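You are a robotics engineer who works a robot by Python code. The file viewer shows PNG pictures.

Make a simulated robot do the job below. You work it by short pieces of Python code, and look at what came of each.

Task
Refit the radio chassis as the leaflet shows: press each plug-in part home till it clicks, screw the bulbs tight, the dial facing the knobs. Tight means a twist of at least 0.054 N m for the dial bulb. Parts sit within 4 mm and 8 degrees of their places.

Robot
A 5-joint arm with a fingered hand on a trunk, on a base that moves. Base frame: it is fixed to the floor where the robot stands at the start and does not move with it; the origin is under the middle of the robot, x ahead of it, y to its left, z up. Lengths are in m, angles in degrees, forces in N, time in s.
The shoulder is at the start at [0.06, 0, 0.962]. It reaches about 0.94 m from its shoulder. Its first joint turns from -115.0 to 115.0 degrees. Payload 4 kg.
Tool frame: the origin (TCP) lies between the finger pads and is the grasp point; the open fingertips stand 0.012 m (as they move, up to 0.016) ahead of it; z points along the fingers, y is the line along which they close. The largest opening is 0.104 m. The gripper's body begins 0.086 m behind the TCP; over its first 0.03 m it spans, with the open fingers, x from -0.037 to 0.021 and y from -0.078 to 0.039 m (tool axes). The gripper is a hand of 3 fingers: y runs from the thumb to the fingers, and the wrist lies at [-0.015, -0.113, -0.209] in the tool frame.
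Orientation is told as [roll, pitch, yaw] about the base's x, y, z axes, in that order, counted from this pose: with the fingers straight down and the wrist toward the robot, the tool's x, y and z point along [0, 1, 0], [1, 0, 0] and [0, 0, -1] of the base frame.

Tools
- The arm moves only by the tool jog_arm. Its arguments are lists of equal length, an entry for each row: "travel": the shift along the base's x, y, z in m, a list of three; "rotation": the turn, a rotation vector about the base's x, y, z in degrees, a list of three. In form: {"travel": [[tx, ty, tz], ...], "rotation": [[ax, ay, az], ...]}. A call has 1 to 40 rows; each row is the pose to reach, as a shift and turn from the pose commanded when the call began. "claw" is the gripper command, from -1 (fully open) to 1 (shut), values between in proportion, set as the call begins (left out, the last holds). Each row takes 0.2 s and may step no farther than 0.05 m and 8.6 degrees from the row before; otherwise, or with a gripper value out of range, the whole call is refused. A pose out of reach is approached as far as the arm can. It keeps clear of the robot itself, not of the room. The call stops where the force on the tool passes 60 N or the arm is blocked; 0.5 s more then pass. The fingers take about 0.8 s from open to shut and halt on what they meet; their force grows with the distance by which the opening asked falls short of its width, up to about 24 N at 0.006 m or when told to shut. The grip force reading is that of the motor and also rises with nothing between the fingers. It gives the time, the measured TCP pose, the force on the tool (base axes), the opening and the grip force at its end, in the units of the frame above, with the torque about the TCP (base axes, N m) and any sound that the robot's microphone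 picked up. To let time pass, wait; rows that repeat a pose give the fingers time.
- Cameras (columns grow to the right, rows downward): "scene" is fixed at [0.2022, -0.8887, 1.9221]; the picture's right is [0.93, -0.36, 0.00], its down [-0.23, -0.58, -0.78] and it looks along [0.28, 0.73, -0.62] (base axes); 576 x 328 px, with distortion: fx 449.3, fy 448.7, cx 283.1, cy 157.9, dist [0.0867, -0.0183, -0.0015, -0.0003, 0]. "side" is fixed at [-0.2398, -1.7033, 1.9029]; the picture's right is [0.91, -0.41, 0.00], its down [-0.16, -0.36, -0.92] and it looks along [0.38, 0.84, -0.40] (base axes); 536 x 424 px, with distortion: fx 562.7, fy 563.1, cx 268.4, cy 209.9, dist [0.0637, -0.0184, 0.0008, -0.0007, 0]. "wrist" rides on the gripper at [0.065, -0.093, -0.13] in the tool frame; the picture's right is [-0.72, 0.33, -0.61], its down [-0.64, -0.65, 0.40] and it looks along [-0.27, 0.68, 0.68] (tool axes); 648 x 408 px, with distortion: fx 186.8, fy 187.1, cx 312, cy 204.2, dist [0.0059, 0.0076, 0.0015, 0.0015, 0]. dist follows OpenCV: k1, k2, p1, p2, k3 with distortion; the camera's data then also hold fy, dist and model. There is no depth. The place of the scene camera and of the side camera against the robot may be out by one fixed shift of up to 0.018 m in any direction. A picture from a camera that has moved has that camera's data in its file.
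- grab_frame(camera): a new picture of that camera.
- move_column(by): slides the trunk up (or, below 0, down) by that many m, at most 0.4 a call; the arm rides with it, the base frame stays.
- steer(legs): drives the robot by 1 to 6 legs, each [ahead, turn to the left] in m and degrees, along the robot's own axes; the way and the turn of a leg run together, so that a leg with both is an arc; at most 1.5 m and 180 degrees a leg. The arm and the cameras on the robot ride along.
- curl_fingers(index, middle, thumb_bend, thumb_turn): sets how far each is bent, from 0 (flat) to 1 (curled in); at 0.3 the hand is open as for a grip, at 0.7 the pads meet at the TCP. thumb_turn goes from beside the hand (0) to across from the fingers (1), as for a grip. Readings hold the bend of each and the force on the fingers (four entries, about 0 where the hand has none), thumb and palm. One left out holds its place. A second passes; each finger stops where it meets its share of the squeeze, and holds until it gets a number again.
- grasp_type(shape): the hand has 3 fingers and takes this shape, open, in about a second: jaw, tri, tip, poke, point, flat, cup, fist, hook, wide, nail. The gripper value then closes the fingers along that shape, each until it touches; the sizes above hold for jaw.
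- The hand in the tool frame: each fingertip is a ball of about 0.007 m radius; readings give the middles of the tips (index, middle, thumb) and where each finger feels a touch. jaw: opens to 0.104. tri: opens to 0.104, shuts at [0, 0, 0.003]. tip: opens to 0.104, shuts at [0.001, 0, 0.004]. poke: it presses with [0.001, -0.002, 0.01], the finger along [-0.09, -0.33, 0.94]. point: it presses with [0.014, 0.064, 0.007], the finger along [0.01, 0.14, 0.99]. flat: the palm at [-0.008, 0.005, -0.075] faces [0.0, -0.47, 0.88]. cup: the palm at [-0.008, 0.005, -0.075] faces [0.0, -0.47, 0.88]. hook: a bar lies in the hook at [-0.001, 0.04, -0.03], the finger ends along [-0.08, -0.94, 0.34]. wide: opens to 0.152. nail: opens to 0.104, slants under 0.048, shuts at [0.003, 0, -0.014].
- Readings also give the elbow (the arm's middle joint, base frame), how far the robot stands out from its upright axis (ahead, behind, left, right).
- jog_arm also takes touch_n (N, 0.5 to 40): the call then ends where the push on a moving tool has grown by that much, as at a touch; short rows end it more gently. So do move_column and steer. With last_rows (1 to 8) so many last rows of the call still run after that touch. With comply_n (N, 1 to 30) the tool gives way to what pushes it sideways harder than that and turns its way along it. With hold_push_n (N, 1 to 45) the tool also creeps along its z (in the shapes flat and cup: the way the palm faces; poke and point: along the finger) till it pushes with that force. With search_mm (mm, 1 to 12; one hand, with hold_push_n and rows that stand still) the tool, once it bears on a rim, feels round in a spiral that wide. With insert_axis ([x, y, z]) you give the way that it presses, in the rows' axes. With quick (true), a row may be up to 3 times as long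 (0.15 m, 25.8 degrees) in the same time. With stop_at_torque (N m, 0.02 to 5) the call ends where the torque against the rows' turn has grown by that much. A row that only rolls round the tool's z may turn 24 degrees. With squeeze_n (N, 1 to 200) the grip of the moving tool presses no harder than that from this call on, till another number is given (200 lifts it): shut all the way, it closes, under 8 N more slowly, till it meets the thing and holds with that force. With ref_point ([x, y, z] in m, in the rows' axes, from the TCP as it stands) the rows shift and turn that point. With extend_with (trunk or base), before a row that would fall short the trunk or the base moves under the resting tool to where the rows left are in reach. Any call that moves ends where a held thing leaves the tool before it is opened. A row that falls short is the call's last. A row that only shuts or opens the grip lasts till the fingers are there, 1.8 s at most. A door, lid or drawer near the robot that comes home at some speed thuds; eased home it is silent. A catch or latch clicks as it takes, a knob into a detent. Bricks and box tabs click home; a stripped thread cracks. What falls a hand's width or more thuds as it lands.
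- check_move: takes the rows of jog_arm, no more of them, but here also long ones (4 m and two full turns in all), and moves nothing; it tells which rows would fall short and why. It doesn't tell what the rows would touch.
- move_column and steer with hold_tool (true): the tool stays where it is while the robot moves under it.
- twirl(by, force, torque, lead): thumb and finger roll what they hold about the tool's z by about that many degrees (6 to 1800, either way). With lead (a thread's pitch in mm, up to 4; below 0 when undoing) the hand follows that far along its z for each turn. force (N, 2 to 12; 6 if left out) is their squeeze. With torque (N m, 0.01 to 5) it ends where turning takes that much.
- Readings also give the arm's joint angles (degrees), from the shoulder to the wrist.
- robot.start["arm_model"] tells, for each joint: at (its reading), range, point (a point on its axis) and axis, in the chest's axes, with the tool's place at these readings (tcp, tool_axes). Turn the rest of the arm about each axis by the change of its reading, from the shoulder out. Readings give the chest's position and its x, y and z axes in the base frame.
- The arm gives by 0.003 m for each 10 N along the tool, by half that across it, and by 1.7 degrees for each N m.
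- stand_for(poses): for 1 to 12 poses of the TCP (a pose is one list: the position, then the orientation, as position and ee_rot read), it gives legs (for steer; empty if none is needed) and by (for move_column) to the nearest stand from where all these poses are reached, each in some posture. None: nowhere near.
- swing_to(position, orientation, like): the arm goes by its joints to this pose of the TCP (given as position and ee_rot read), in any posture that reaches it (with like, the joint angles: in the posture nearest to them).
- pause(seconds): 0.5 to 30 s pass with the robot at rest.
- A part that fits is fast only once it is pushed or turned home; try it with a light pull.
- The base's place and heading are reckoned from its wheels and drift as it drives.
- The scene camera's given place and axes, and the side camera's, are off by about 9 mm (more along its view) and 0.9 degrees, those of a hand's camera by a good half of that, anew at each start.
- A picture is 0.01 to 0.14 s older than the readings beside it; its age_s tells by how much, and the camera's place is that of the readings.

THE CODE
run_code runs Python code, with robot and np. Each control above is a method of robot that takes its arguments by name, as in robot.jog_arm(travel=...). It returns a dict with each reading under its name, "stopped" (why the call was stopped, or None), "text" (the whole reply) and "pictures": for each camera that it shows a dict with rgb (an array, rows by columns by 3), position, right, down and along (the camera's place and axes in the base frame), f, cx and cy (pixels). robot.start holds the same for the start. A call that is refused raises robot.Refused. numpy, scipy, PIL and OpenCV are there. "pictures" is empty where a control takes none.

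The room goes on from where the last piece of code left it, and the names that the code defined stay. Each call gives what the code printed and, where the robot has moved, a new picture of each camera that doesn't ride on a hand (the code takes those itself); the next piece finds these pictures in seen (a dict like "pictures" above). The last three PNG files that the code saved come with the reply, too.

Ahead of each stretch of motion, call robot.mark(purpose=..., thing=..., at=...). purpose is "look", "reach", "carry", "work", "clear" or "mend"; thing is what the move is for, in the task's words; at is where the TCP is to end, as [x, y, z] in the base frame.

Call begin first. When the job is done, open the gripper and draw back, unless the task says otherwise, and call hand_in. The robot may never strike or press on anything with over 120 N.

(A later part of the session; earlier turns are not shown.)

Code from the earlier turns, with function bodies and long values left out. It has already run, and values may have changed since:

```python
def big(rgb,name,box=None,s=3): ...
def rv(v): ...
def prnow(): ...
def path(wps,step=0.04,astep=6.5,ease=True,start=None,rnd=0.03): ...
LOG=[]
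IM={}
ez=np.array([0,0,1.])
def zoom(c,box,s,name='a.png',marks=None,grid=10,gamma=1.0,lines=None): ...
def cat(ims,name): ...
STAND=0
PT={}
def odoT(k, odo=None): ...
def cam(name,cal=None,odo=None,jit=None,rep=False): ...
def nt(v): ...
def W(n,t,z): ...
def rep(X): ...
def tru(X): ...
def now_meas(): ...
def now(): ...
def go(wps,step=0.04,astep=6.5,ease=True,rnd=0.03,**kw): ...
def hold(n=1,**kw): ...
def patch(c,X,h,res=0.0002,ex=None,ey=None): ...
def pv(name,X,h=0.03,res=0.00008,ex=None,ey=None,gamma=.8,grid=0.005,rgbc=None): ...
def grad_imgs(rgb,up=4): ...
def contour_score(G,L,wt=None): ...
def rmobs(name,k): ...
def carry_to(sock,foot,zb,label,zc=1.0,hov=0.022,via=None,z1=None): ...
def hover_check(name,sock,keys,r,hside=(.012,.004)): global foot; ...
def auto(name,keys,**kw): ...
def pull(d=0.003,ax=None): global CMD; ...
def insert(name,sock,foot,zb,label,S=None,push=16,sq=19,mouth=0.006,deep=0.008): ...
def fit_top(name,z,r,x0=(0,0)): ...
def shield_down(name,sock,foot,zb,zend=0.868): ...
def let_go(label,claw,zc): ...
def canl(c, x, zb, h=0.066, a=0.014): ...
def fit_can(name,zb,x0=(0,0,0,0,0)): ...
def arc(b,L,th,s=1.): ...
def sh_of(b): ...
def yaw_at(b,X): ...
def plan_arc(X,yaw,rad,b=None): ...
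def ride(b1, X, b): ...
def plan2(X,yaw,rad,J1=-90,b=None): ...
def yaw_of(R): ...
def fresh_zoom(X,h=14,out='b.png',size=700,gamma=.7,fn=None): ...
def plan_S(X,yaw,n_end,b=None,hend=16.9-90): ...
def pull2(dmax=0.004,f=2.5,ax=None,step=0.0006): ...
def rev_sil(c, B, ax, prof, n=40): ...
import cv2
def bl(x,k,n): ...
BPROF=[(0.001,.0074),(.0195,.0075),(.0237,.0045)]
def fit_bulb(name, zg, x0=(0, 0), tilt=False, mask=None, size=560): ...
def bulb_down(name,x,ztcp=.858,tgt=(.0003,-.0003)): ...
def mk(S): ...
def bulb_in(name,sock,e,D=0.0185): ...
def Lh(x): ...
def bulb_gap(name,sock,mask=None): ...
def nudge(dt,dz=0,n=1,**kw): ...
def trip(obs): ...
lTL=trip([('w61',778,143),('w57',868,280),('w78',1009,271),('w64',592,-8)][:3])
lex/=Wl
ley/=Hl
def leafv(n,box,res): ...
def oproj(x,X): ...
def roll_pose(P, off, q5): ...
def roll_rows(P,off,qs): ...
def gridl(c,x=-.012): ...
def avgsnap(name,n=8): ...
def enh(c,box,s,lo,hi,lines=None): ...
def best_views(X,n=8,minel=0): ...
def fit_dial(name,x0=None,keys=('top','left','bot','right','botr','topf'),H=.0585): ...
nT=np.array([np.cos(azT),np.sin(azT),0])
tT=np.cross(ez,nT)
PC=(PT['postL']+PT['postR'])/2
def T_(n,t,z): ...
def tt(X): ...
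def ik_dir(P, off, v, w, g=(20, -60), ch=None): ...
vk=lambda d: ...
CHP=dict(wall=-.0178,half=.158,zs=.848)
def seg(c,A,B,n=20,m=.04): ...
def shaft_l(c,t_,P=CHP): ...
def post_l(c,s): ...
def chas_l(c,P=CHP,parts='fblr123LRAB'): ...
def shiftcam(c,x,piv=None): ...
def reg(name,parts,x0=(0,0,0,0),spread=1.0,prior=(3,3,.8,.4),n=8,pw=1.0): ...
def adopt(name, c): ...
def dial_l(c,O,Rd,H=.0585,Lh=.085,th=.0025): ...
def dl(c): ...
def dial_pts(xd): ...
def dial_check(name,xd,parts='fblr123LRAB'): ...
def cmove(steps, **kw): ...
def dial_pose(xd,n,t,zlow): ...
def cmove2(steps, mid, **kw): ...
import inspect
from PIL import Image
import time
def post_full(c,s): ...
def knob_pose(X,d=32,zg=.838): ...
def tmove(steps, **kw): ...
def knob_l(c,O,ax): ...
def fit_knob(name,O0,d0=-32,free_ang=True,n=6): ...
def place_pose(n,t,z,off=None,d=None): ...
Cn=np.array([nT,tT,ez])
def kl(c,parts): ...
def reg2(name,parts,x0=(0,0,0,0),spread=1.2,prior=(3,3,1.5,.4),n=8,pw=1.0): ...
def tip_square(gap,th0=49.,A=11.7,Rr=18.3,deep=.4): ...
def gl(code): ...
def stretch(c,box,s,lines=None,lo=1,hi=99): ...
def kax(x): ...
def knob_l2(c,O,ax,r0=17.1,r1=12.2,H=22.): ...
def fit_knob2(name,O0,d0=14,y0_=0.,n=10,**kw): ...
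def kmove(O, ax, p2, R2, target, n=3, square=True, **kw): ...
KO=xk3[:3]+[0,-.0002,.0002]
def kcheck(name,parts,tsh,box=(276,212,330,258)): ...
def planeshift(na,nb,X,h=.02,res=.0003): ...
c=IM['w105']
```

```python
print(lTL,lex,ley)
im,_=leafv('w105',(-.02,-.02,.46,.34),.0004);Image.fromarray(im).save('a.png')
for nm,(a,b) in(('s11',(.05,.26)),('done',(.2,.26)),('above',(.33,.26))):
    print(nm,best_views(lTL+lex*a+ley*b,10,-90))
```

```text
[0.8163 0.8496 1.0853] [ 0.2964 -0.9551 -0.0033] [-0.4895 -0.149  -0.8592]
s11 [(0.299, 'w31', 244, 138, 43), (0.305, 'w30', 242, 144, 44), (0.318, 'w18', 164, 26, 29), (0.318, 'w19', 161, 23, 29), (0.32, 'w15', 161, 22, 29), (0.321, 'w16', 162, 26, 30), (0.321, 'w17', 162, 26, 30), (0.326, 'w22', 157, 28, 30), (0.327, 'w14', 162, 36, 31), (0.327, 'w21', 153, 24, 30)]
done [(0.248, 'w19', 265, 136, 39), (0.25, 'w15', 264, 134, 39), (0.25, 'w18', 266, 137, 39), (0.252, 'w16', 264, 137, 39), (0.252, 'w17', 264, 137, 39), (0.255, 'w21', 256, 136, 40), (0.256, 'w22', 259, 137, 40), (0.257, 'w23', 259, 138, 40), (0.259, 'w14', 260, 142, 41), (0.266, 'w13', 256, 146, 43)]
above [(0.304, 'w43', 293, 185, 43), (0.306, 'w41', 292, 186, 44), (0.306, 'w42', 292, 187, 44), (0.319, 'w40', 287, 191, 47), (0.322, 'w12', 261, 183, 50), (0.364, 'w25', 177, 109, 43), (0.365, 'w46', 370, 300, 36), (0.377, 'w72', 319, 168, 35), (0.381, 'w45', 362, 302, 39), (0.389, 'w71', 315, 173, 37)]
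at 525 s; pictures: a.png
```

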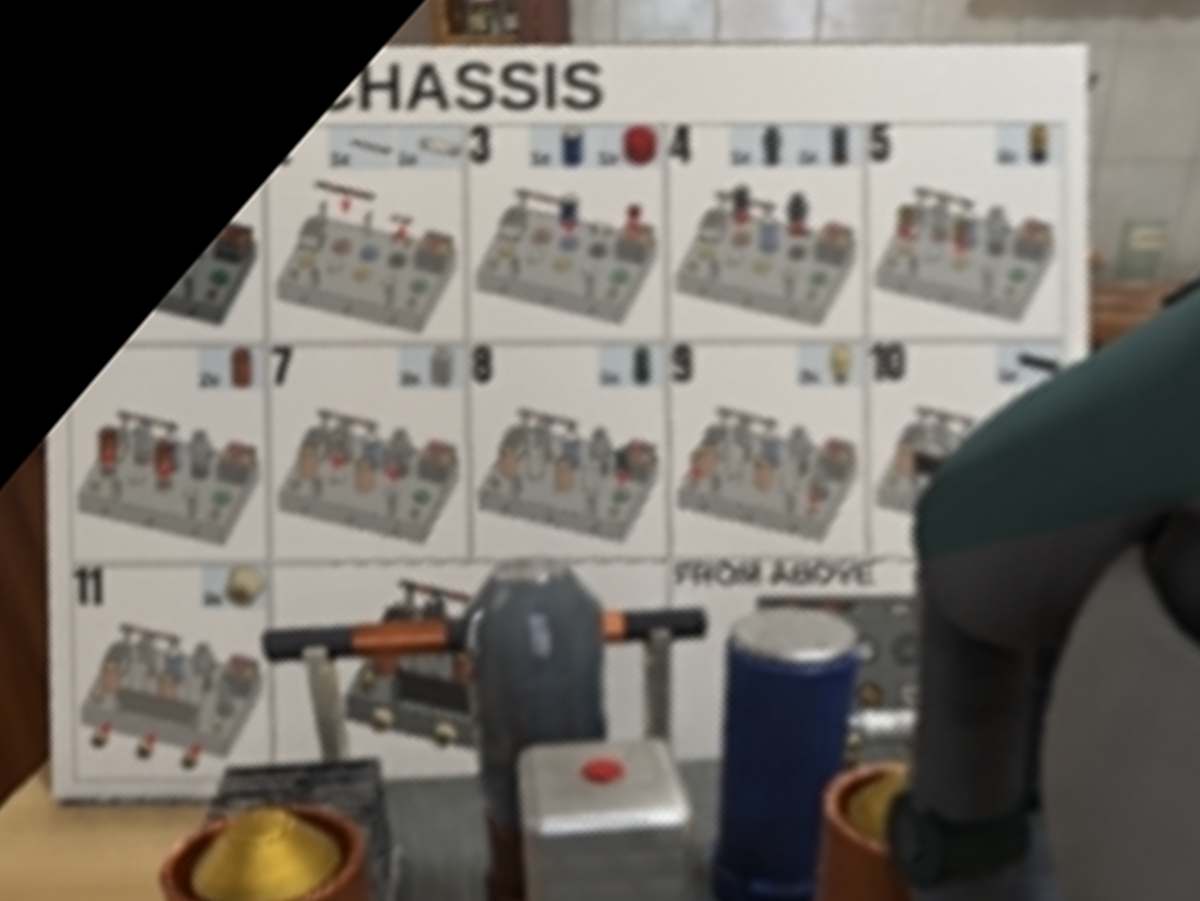

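```python
def stack(names,box,res):
    ims=[leafv(n,box,res)[0].astype(np.float32) for n in names];ref=ims[0].mean(2);out=[]
    for im in ims:
        Wm=np.eye(2,3,dtype=np.float32)
        try:
            _,Wm=cv2.findTransformECC(ref,im.mean(2),Wm,cv2.MOTION_AFFINE,(3,80,1e-5),None,5);w=cv2.warpAffine(im,Wm,im.shape[1::-1],flags=cv2.INTER_CUBIC|cv2.WARP_INVERSE_MAP,borderMode=cv2.BORDER_REPLICATE)
            out.append(w*(ref.mean()/w.mean()))
        except Exception as e: print('skip')
    m=np.mean(out,0);m=m+1.2*(m-cv2.GaussianBlur(m,(0,0),.0012/res));return Image.fromarray(np.clip(m*1.15,0,255).astype(np.uint8))
A=stack(['w31','w30','w18','w19','w15','w16','w22'],(.005,.20,.095,.295),.00014)
B_=stack(['w19','w15','w18','w16','w17','w21','w22','w23','w14'],(.11,.20,.22,.295),.00014)
cat([A,B_],'a.png')
stack(['w43','w41','w42','w40','w12'],(.27,.205,.40,.30),.00012).save('b.png')
```

```text
skip
skip
skip
skip
skip
at 525 s; pictures: a.png, b.png
```

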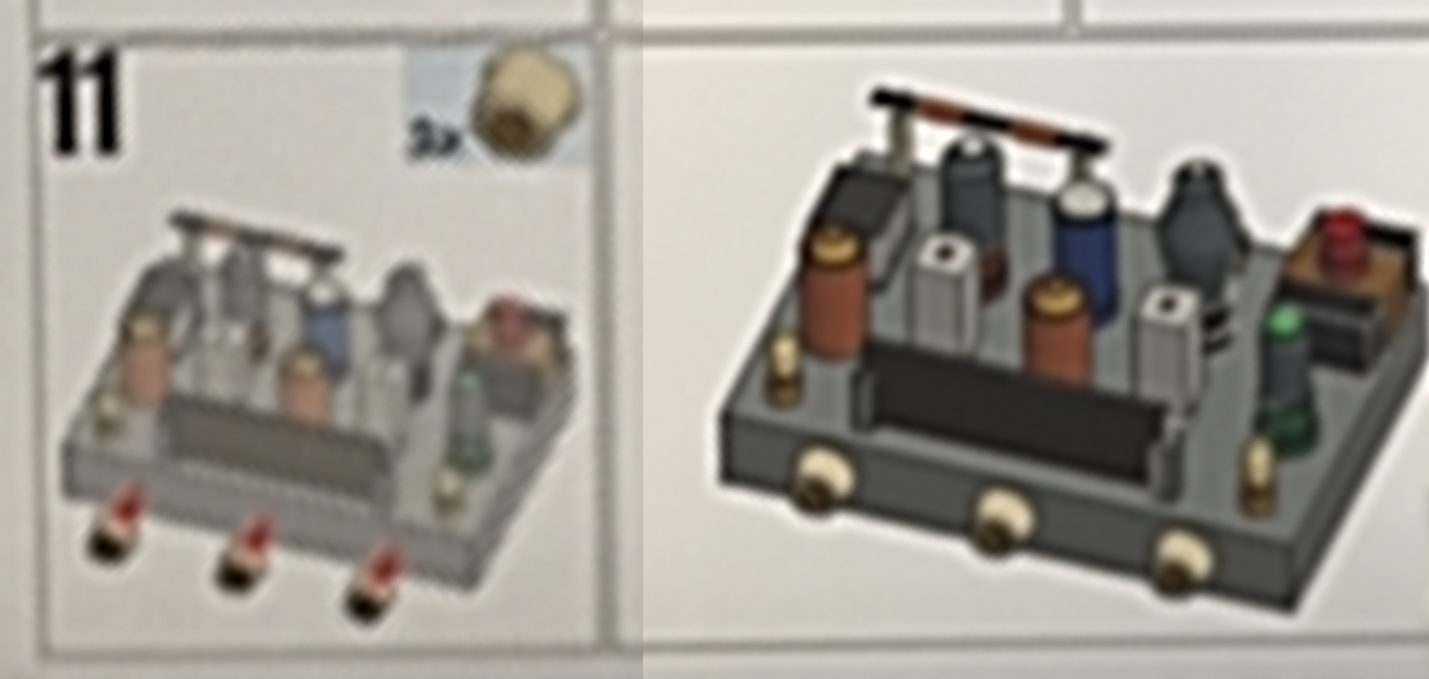

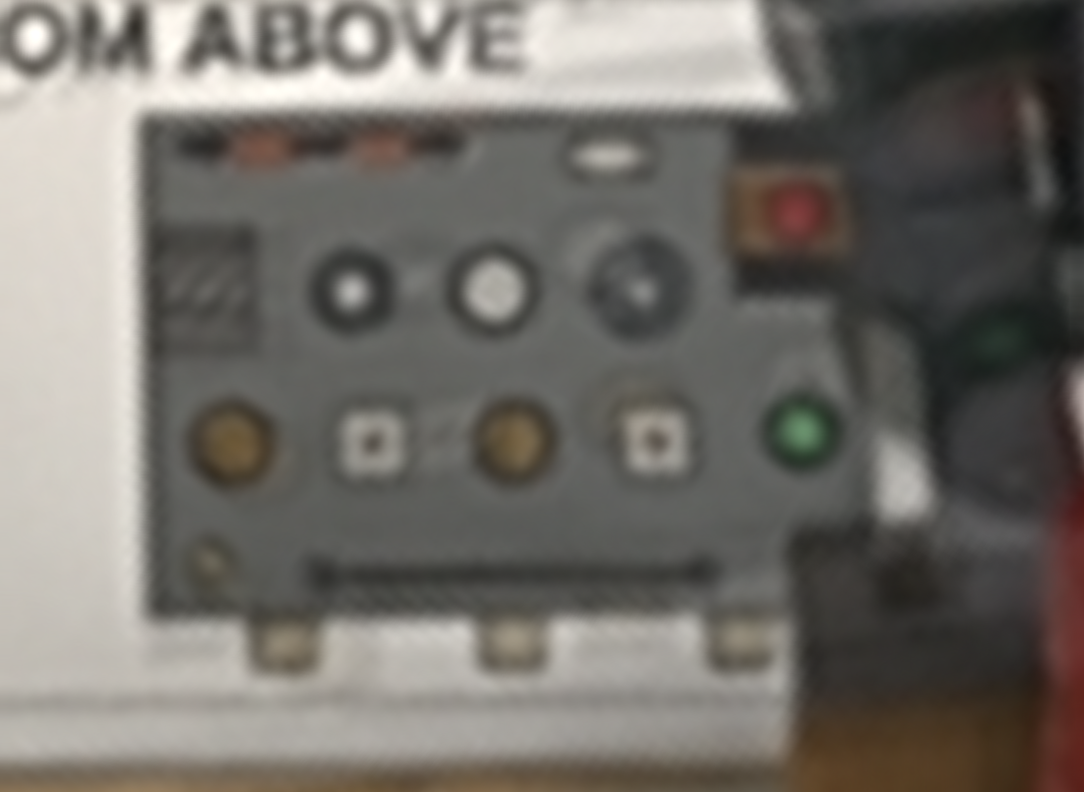

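```python
Q,_=odoT(STAND);nR=Q.T@nT
pm=now_meas()[0];print('cmd-meas',Cn@Q@(now()[0]-pm)*1000)
r=cmove([(-3,0,0),(-5.5,0,0),(-6.5,0,0),(-6.5,0,0)])
print('F',Cn@Q@r['force'],Cn@Q@(now_meas()[0]-pm)*1000,'cmd-meas',Cn@Q@(now()[0]-now_meas()[0])*1000)
c2,p2,R2=kcheck('w122','fl123LA',.1)
pm=now_meas()[0]
r=cmove([(-1.2,0,0),(-2.4,0,0),(-3.2,0,0),(-3.2,0,0),(-3.2,0,0)])
print('F',Cn@Q@r['mean force'],Cn@Q@(now_meas()[0]-pm)*1000)
Image.open('a.png').save('b.png')
c2,p2,R2=kcheck('w123','fl123LA',.1)
```

```text
cmd-meas [ 5.6368 -1.1149 -0.0222]
t 526.1 p [0.4705, 0.5172, 0.8509] e [13.8, 38.6, -65.9] F [-4.5, 0.8, -1.2] T [0.01, 0.0, 0.05] w 0.0218 g 18.0 ff [16.8, 0.0, 0.0, 0.0, 17.7, 0.0] stop None ['touch: [[0.0001, 0.0146, 0.003], -, [0.0011, -0.0136, 0.0033]]', "joints allow a turn about the tool's z of: [0.0, -30.0]"]
F [-3.8179  2.5128 -1.2   ] [-1.1281  0.9206 -0.7   ] cmd-meas [ 0.2649 -2.0354  0.6778]
reg [-3.1452 -2.6481  0.3748  0.3407] hole [-19.73  -0.27  -0.48] axis [ 1.      0.0084 -0.0022]
t 527.4 p [0.4685, 0.5156, 0.8506] e [14.2, 38.6, -65.9] F [0.5, 2.4, -1.9] T [-0.02, 0.01, 0.02] w 0.0214 g 17.8 ff [15.8, 0.0, 0.0, 0.1, 16.6, 0.1] stop None ['mean force: [-0.3, 2.2, -2.24]', 'touch: [[0.0003, 0.0144, 0.0037], -, [0.0023, -0.0126, 0.003]]', "joints allow a turn about the tool's z of: [0.0, -30.0]"]
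F [ 0.5936  2.1395 -2.24  ] [-2.4694 -0.6797 -0.3   ]
reg [-3.7262 -2.001   0.4303  0.8161] hole [-20.75   0.86   1.05] axis [0.9999 0.0159 0.0048]
at 527 s; pictures: scene, side, b.png, a.png
```

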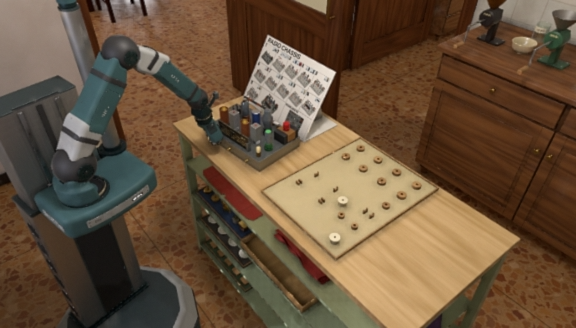

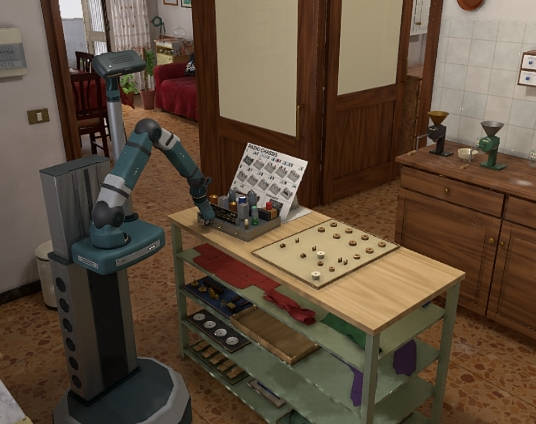

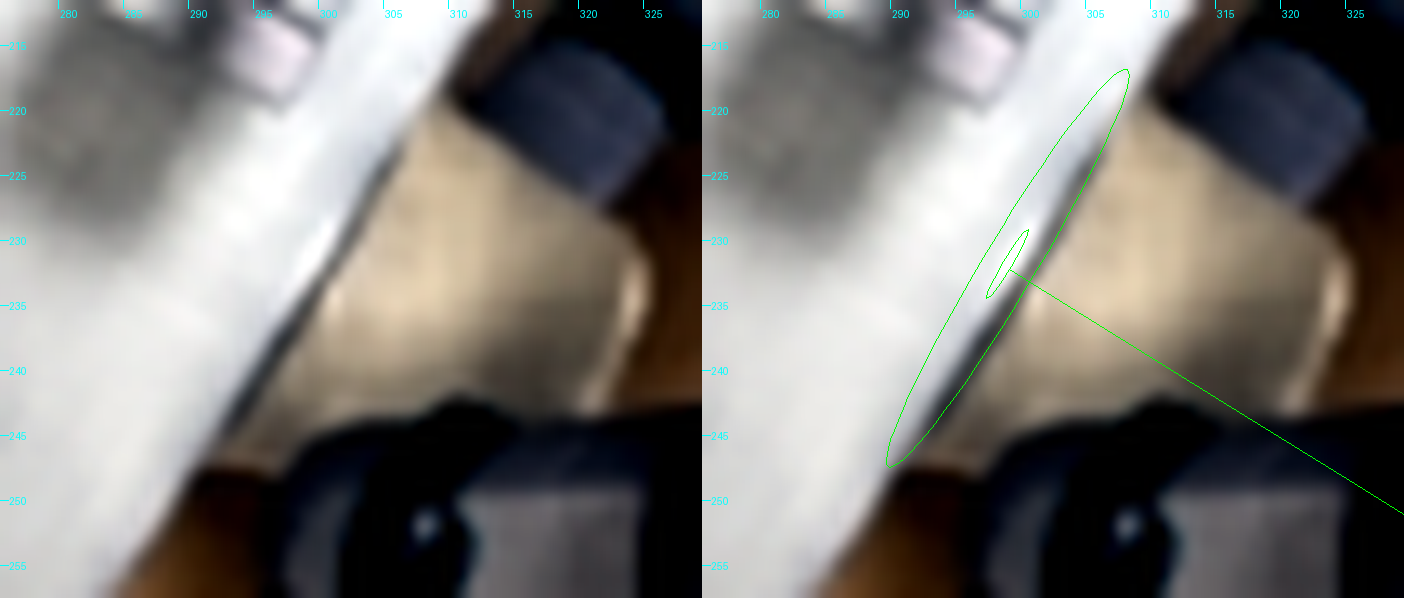

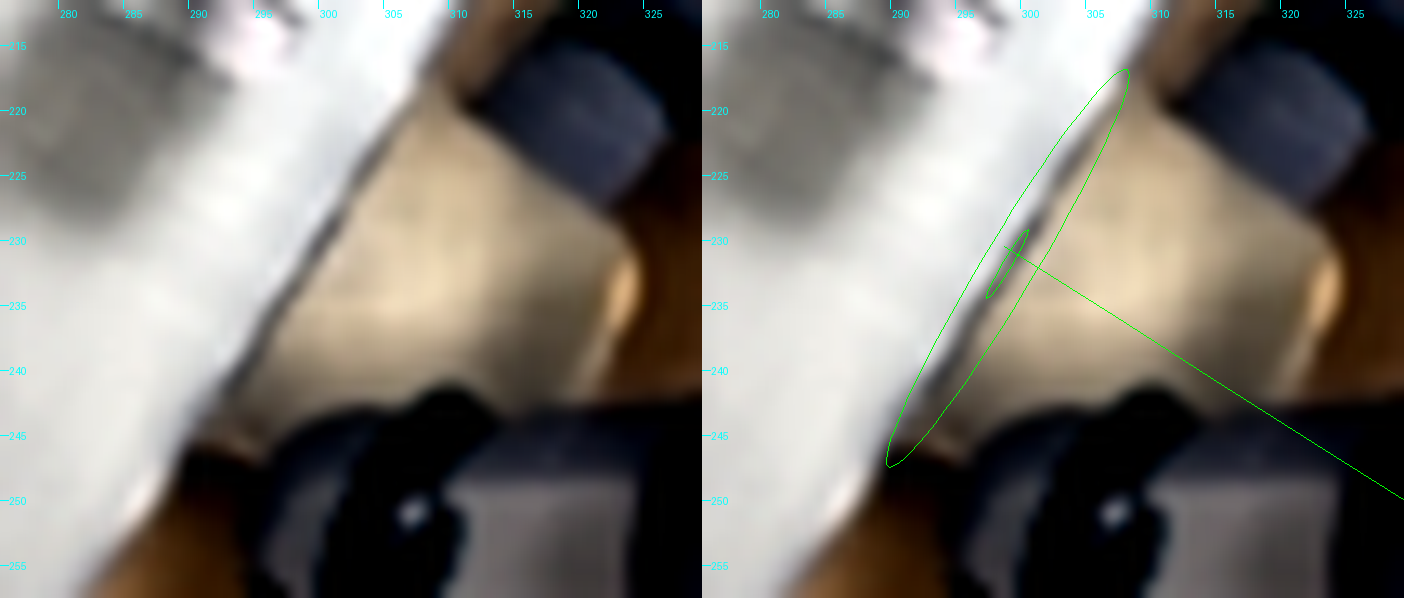

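```python
pm=now_meas()[0]
r=cmove([(-1.2,.5,-.5),(-2.5,.8,-.8),(-2.5,.8,-.8),(-2.5,.8,-.8),(-2.5,.8,-.8)])
print('F',Cn@Q@r['mean force'],Cn@Q@(now_meas()[0]-pm)*1000)
c2,p2,R2=kcheck('w124','fl123LA',.1)
```

```text
t 528.5 p [0.4662, 0.5149, 0.8522] e [14.1, 38.7, -66.0] F [-0.3, 0.6, -0.2] T [-0.01, -0.06, 0.01] w 0.0214 g 18.2 ff [16.4, 0.0, 0.1, 0.0, 17.3, 0.0] stop None ['mean force: [-0.04, 1.02, -0.3]', 'touch: [[0.0009, 0.0145, 0.0034], -, [0.0006, -0.0126, 0.0032]]', "joints allow a turn about the tool's z of: [0.0, -30.0]"]
F [ 0.3662  0.9528 -0.3   ] [-2.3894  0.2656  1.6   ]
reg [-3.0208 -1.4173  0.9025  0.3964] hole [-23.96   0.81   0.41] axis [1.     0.0091 0.0018]
at 529 s; pictures: scene, side, a.png
```

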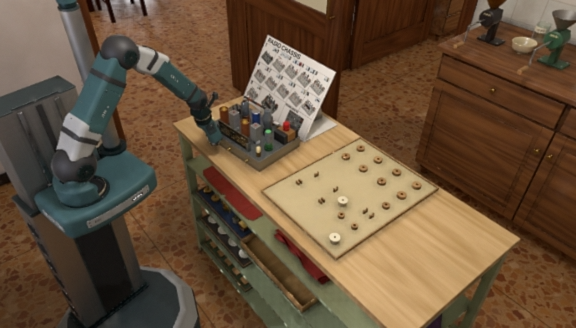

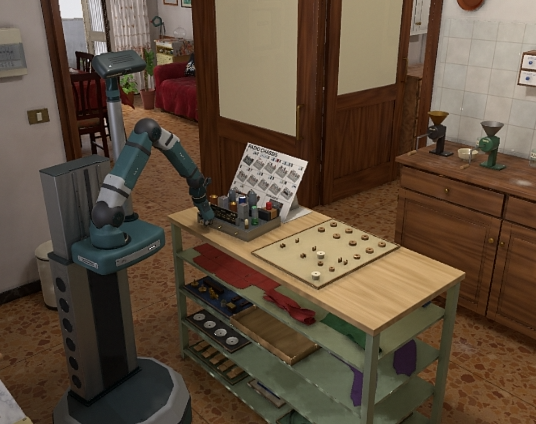

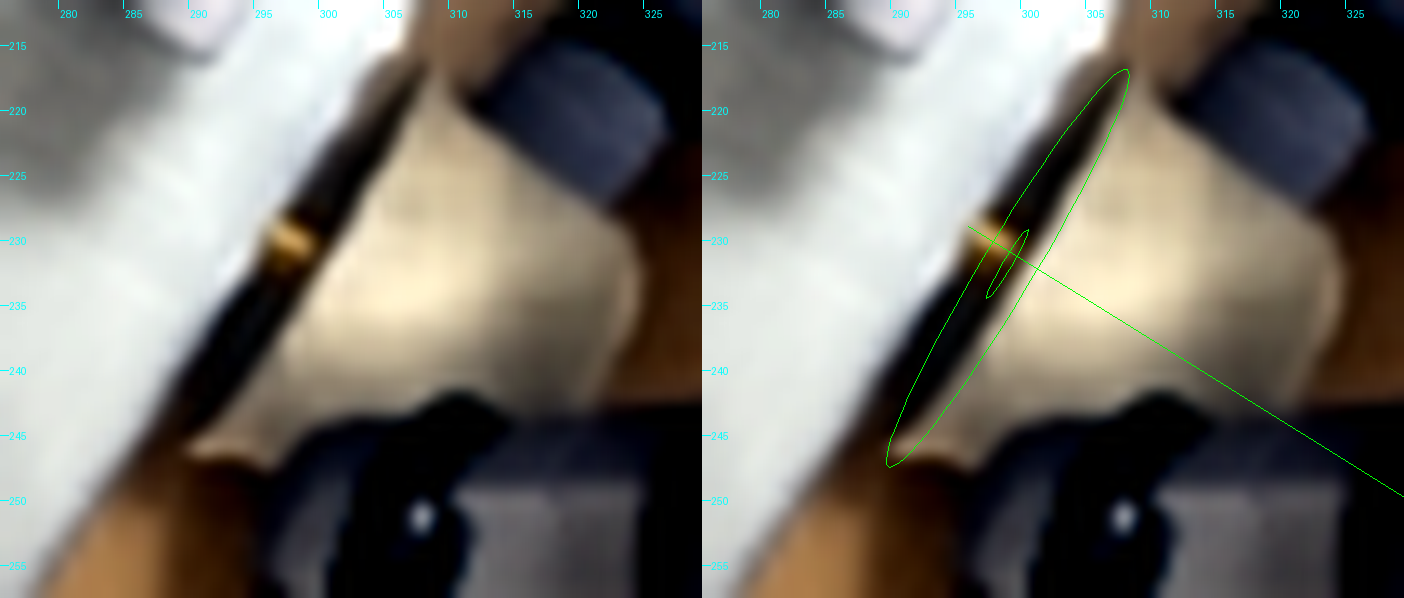

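```python
pm=now_meas()[0];PM0=pm.copy()
r=cmove([(2.5,0,0),(5,0,0),(7,0,-1.5),(9,0,-3.5),(11,0,-5.5),(11,0,-5.5),(11,0,-5.5)],squeeze_n=24)
print('F',Cn@Q@r['mean force'],Cn@Q@(now_meas()[0]-pm)*1000,r['fingertips'])
c2,p2,R2=kcheck('w125','fl123LA',.1)
print(planeshift('w124','w125',T_(-.018,.158,.87)),planeshift('w124','w125',T_(-.03,.22,.823)))
```

```text
t 530.0 p [0.4711, 0.5163, 0.849] e [13.8, 38.6, -66.0] F [-10.2, -6.2, 8.9] T [0.0, 0.09, -0.08] w 0.0219 g 24.2 ff [22.3, 0.0, 0.0, 0.1, 27.1, 0.1] stop None ['mean force: [-10.66, -5.78, 9.88]', 'touch: [[0.0023, 0.0124, 0.0029], -, [-0.0019, -0.0145, 0.0033]]', "joints allow a turn about the tool's z of: [0.0, -30.0]"]
F [-12.0763  -1.0982   9.88  ] [ 5.0545 -0.6498 -3.2   ] [[0.0004, 0.0162, 0.0029], [-0.0079, -0.0018, -0.0594], [-0.0026, -0.0187, 0.0033]]
reg [-3.9053 -2.597   0.7954  0.2697] hole [-17.73  -0.59  -2.48] axis [1.     0.0068 0.0005]
(array([ 1.7175, -5.0843,  0.    ]), np.float32(0.9677991)) (array([ 1.4858, -0.2062,  0.    ]), np.float32(0.98633045))
at 530 s; pictures: scene, side, a.png
```

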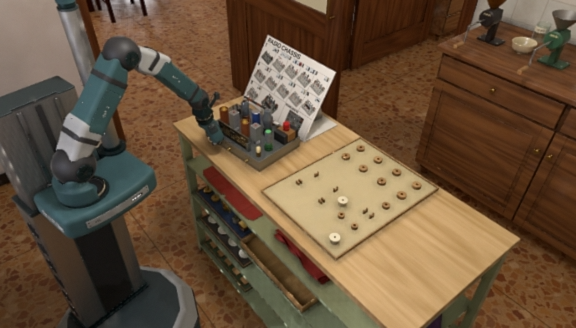

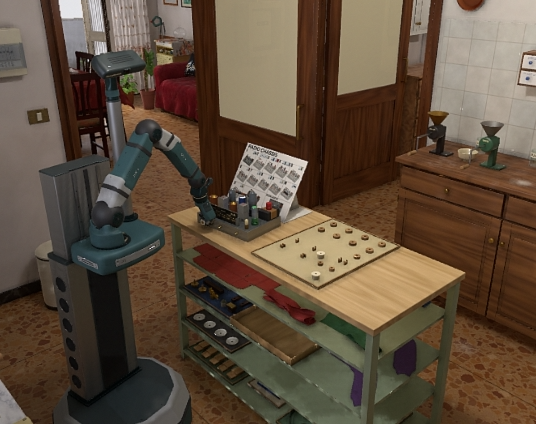

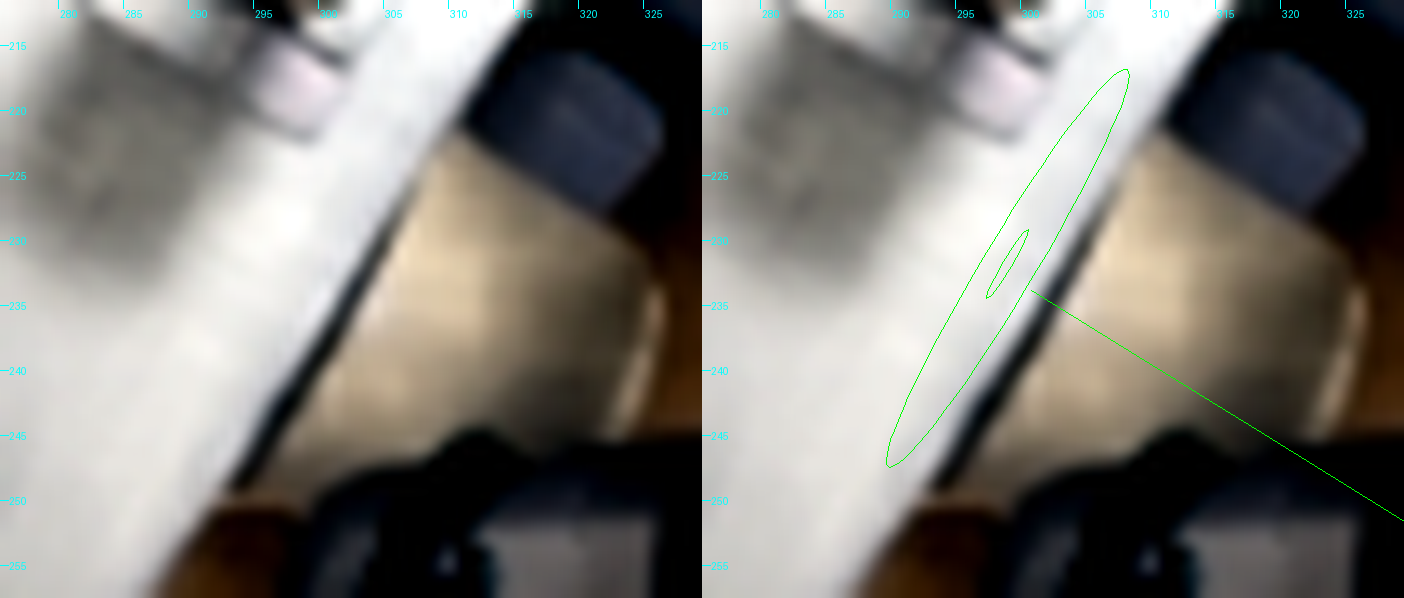

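```python
pm=now_meas()[0]
r=cmove([(1.5,0,-1.2),(3,0,-2.2),(4.5,0,-3),(5.5,0,-3),(5.5,0,-3),(5.5,0,-3)])
print('F',Cn@Q@r['mean force'],Cn@Q@(now_meas()[0]-pm)*1000,r['fingertips'])
c2,p2,R2=kcheck('w126','fl123LA',.1)
print(planeshift('w125','w126',T_(.005,.132,.89)),planeshift('w125','w126',T_(-.03,.22,.823)))
```

```text
t 531.3 p [0.4762, 0.5184, 0.847] e [13.9, 38.6, -66.0] F [-9.9, -5.2, 13.2] T [0.05, 0.11, -0.09] w 0.021 g 23.7 ff [21.2, 0.0, 0.0, 0.0, 29.1, 0.1] stop None ['mean force: [-10.94, -4.27, 13.15]', 'touch: [[0.0017, 0.0112, 0.0035], -, [-0.0027, -0.0169, 0.0028]]', "joints allow a turn about the tool's z of: [0.0, -30.0]"]
F [-11.737    0.3995  13.15  ] [ 5.5148 -0.0857 -2.    ] [[0.0021, 0.0139, 0.0025], [-0.0079, -0.0018, -0.0594], [-0.0045, -0.0203, 0.0025]]
reg [ 2.1067 -3.4721  0.4823 -0.1105] hole [-5.71 -1.64 -4.  ] axis [ 1.     -0.0021  0.001 ]
(array([5.5052, 2.5677, 0.    ]), np.float32(0.9784101)) (array([0.2886, 2.0801, 0.    ]), np.float32(0.98454016))
at 531 s; pictures: scene, side, a.png
```

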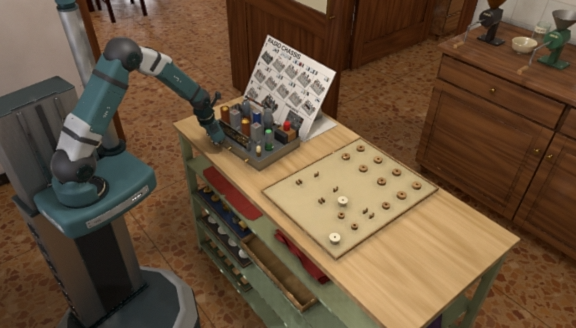

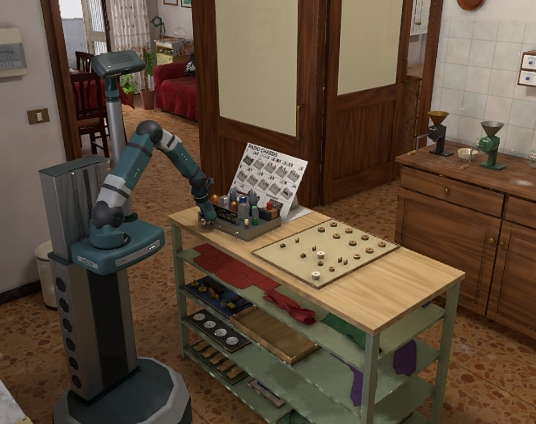

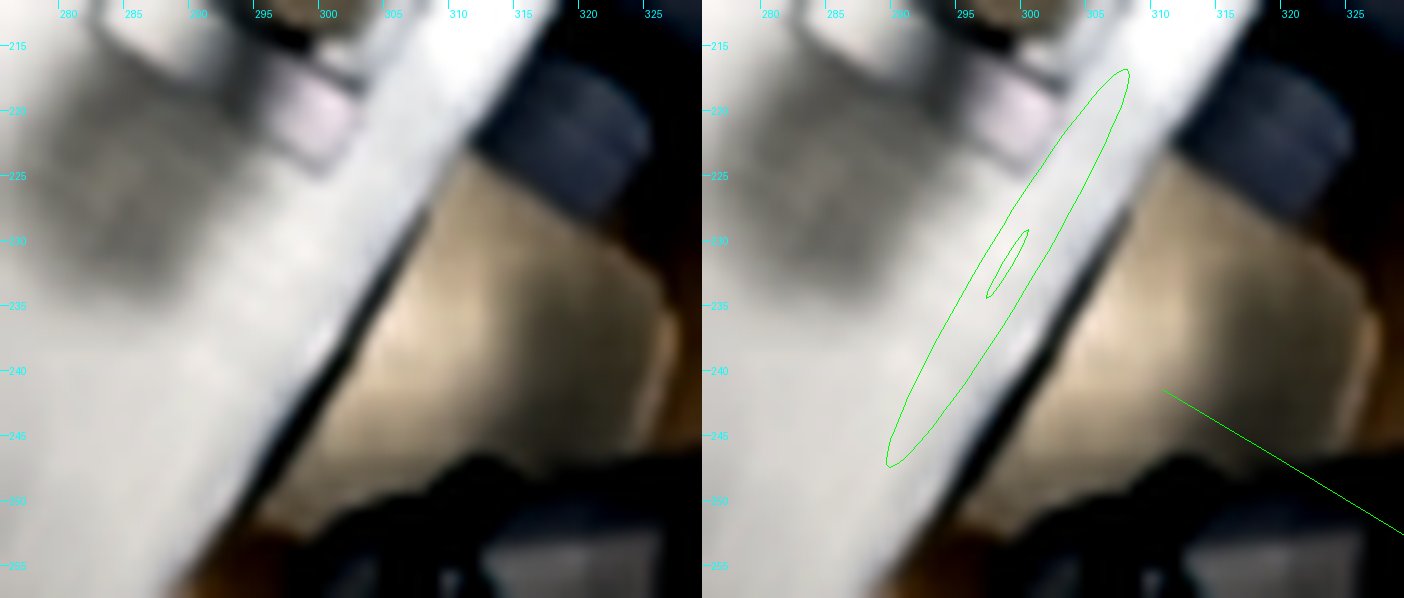

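```python
pm=now_meas()[0];print('cmd-meas',Cn@Q@(now()[0]-pm)*1000)
r=cmove([(-3,0,3),(-6,0,6.5),(-7,0,8.2),(-7,0,8.2),(-7,0,8.2)],squeeze_n=12)
print('F',Cn@Q@r['mean force'],Cn@Q@(now_meas()[0]-pm)*1000,r['fingertips'])
time.sleep(.4);c=avgsnap('w127',16)
for x0_ in[(-8,-4,0,0),(-7,-3,0,1),(-6,-3,0,2),(-4,-2,0,2.5)]:
    x,c2,p2,R2=reg2('w127','fl123LA',x0=x0_,prior=(30,30,1.5,5),n=6);print(x,contour_score(grad_imgs(c2['rgb']),kl(c2,'fl123LA')),tt(p2+R2@KO))
zoom(c2,(190,30,420,300),4,'b.png',lines=kl(c2,'fl123LA'),gamma=.8)
```

```text
cmd-meas [ 5.5562  0.2016 -4.2244]
t 532.7 p [0.4749, 0.5192, 0.8512] e [14.1, 38.6, -65.8] F [0.3, -0.3, -2.2] T [0.01, 0.02, 0.0] w 0.0212 g 12.3 ff [11.6, 0.0, 0.0, 0.0, 11.4, 0.0] stop None ['mean force: [-0.05, 0.7, -1.21]', 'touch: [[0.0016, 0.0137, 0.004], -, [-0.0022, -0.0138, 0.0038]]', "joints allow a turn about the tool's z of: [0.0, -30.0]"]
F [ 0.2306  0.6628 -1.21  ] [-0.8782  1.2485  4.2   ] [[0.001, 0.0167, 0.0042], [-0.0079, -0.0018, -0.0594], [-0.0026, -0.0191, 0.0036]]
[-5.5141 -7.011  -0.0913  1.1455] 150.54948575579851 [-0.0192  0.0989  0.8465]
[-6.9156 -4.2649 -1.3939  1.1327] 134.0882049304492 [-0.0193  0.1019  0.8452]
[-8.6769  0.1932  2.109   1.1844] 132.91992036776554 [-0.0191  0.1067  0.8487]
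[-8.6723  0.1977  2.1172  1.1853] 132.93446014166972 [-0.0191  0.1067  0.8487]
at 533 s; pictures: scene, side, b.png
```

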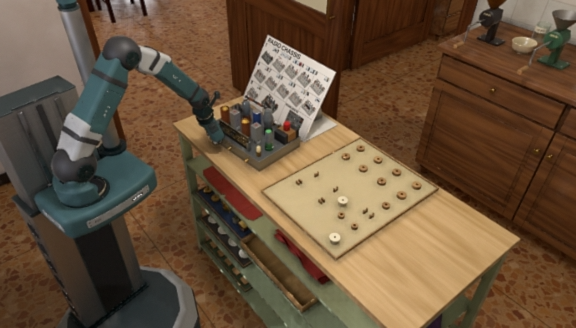

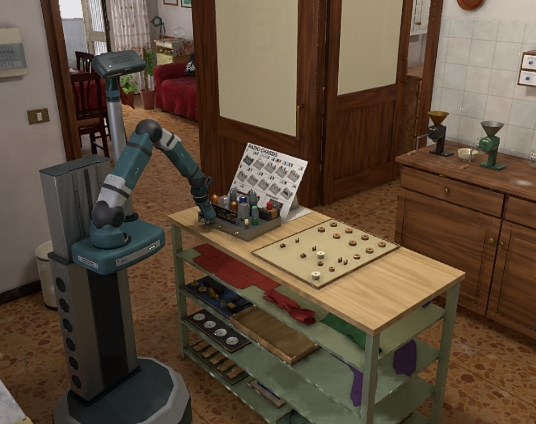

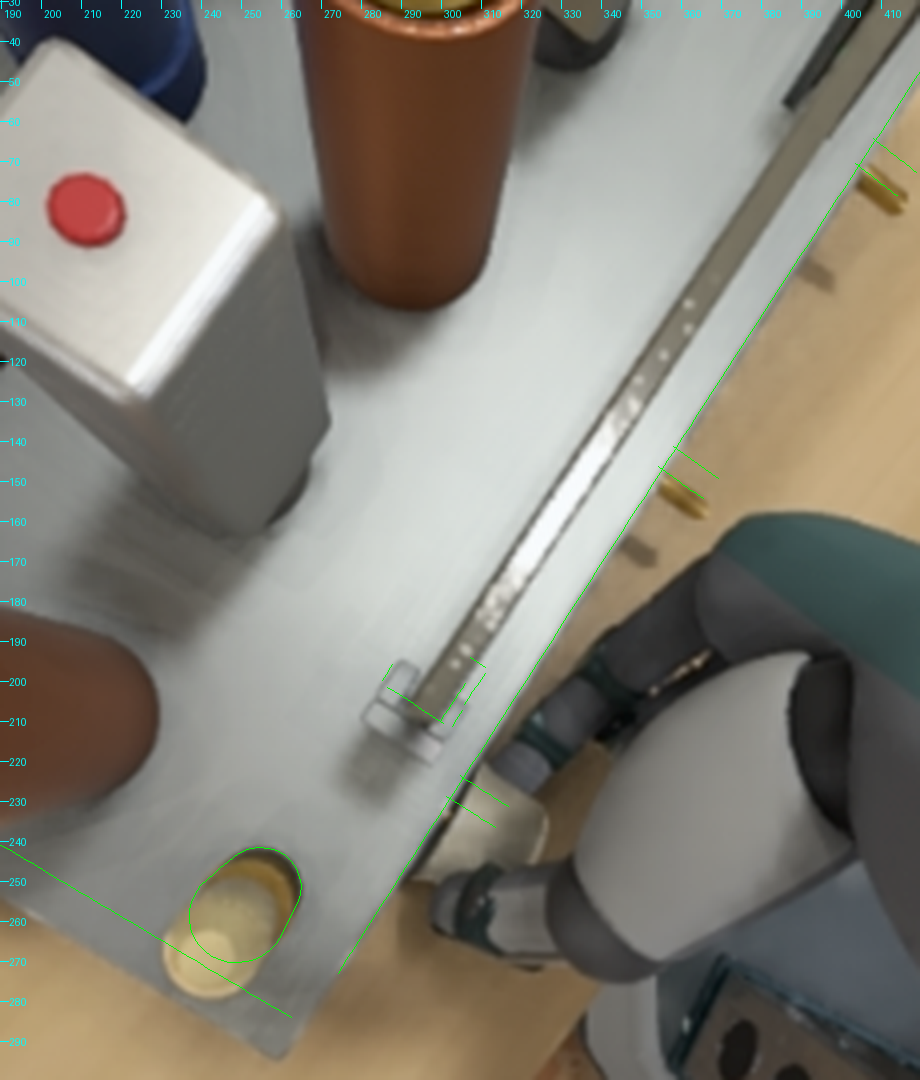

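```python
BHC={'A':tt(PT['bh1']),'B':tt(PT['bh2'])};print(BHC)
PC_0,nT_0,tT_0=PC.copy(),nT.copy(),tT.copy()
def kl(c,parts):
    w,h=CHP['wall'],CHP['half'];L=[]
    if 'f' in parts:L.append(seg(c,T_(w,-h,.8697),T_(w,h,.8697),90))
    if 'b' in parts:L.append(seg(c,T_(w,-h,.823),T_(w,h,.823),60))
    if 'r' in parts:L.append(seg(c,T_(w,-h,.8697),T_(w+.08,-h,.8697),30))
    if 'l' in parts:L.append(seg(c,T_(w,h,.8697),T_(w+.08,h,.8697),30))
    for i,t_ in enumerate((.1,0,-.1)):
        if str(i+1) in parts:L+=shaft_l(c,t_,CHP)
    for k,s in(('L',1),('R',-1)):
        if k in parts:
            P_=post_l(c,s);L+=[P_[0],P_[1],P_[2],P_[8],P_[11]]
            q=lambda n,t,z:T_(n,s*t,z);L+=[seg(c,q(-.0069,.0778,.870),q(-.0069,.0898,.870),8,.1)]
    for k in'AB':
        if k in parts:L.append(rev_sil(c,T_(*BHC[k])+[0,0,.0053],ez,BPROF,20))
    ok=lambda l:(l[:,0]>2)&(l[:,0]<645)&(l[:,1]>2)&(l[:,1]<405)
    return [l[ok(l)] for l in L if ok(l).sum()>3]
def move_frame(x):
    global PC,nT,tT,Cn
    Qi=rv([0,0,-x[3]]);PC=PC-Qi@np.r_[x[:2],0]/1000;nT=Qi@nT;tT=Qi@tT;Cn=np.array([nT,tT,ez])
x,c2,p2,R2=reg2('w127','fl23LA',x0=(-5.5,-7,0,1.15),prior=(30,30,1.5,5),n=6);print(x)
move_frame(x-[-.7,-1,0,-.05])
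x,c2,p2,R2=reg2('w127','fl23LA');print(x,PC-PC_0,tt(p2+R2@KO))
Q,_=odoT(STAND)
r=cmove([(1.2,0,0),(1.2,0,0)]);print('F',Cn@Q@r['force'])
p,R=now()
xg,Rg,q,e=knob_pose(PT['knob2'],38,.8385);hov=np.r_[xg[:3]-.03*Rg[:,2]+[0,0,.012],xg[3:]]
robot.mark(purpose='clear',thing='knob',at=(p-.045*R[:,2]).tolist())
r=hold(2,claw=1-.034/.052)
a,b=prnow()
w1=np.r_[p-.045*R[:,2]-Q.T@nT*.008,a,b];w2=np.r_[rep(T_(-.075,-.1,.915)),0,84];w3=np.r_[rep(T_(-.03,-.3,.905)),18,70]
ps=path([w1,w2,w3,hov],.04,6.5,rnd=.03);print([np.round(tt(tru(a_[0])),3).tolist() for a_ in ps])
r=go([w1],step=.015)
time.sleep(.3);c=avgsnap('w128',8)
robot.mark(purpose='reach',thing='knob',at=hov[:3].tolist())
r=go([w2,w3,hov],claw=1-.040/.052,rnd=.05)
time.sleep(.4);c=avgsnap('w129',8)
big(IM['w128']['rgb'],'a.png',None,2);big(c['rgb'],'b.png',None,2)
```

```text
{'A': array([0.0054, 0.1329, 0.884 ]), 'B': array([ 0.0053, -0.1309,  0.8841])}
[-5.4978 -5.5078  1.3556  1.5183]
[-0.6839 -0.9813  1.3463 -0.0335] [0.0049 0.0044 0.    ] [-0.0192  0.1001  0.8479]
t 533.4 p [0.4751, 0.5191, 0.8512] e [14.1, 38.6, -65.9] F [-1.3, 0.1, -2.6] T [-0.04, 0.01, -0.04] w 0.0211 g 11.9 ff [11.7, 0.0, 0.0, 0.0, 10.9, 0.1] stop None ['touch: [[0.001, 0.0127, 0.0037], -, [-0.0019, -0.0147, 0.002]]', "joints allow a turn about the tool's z of: [0.0, -30.0]"]
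F [-1.1709  0.5736 -2.6   ]
t 534.7 p [0.4754, 0.5194, 0.8513] e [14.2, 38.6, -65.8] F [0.9, 0.0, 0.0] T [0.0, 0.0, -0.01] w 0.0331 g 0.1 ff [0.0, 0.1, 0.1, 0.1, 0.0, 0.1] stop None ['mean force: [-0.3, -0.27, -0.61]', "joints allow a turn about the tool's z of: [0.0, -30.0]"]
[[-0.038, 0.084, 0.866], [-0.049, 0.055, 0.886], [-0.056, 0.019, 0.894], [-0.062, -0.018, 0.9], [-0.068, -0.054, 0.907], [-0.072, -0.091, 0.913], [-0.069, -0.128, 0.914], [-0.06, -0.165, 0.912], [-0.052, -0.202, 0.91], [-0.044, -0.238, 0.908], [-0.036, -0.275, 0.906], [-0.026, -0.311, 0.903], [-0.013, -0.346, 0.897], [-0.0, -0.381, 0.891], [0.013, -0.415, 0.884], [0.026, -0.45, 0.878], [0.035, -0.476, 0.873], [0.04, -0.488, 0.871]]
t 536.9 p [0.469, 0.4867, 0.886] e [14.1, 38.6, -68.1] F [-0.4, 1.3, 0.2] T [0.04, 0.0, -0.01] w 0.0331 g 0.1 ff [0.0, 0.0, 0.0, 0.0, 0.0, 0.0] stop None ["joints allow a turn about the tool's z of: [0.0, -30.0]"]
t 540.6 p [0.7565, 0.0024, 0.8718] e [51.9, 0.3, -66.8] F [-0.9, 0.2, -0.3] T [-0.01, 0.0, 0.01] w 0.0381 g 0.1 ff [0.0, 0.0, 0.0, 0.0, 0.1, 0.0] stop None ["joints allow a turn about the tool's z of: [0.0, 0.0]"]
at 541 s; pictures: scene, side, a.png, b.png
```

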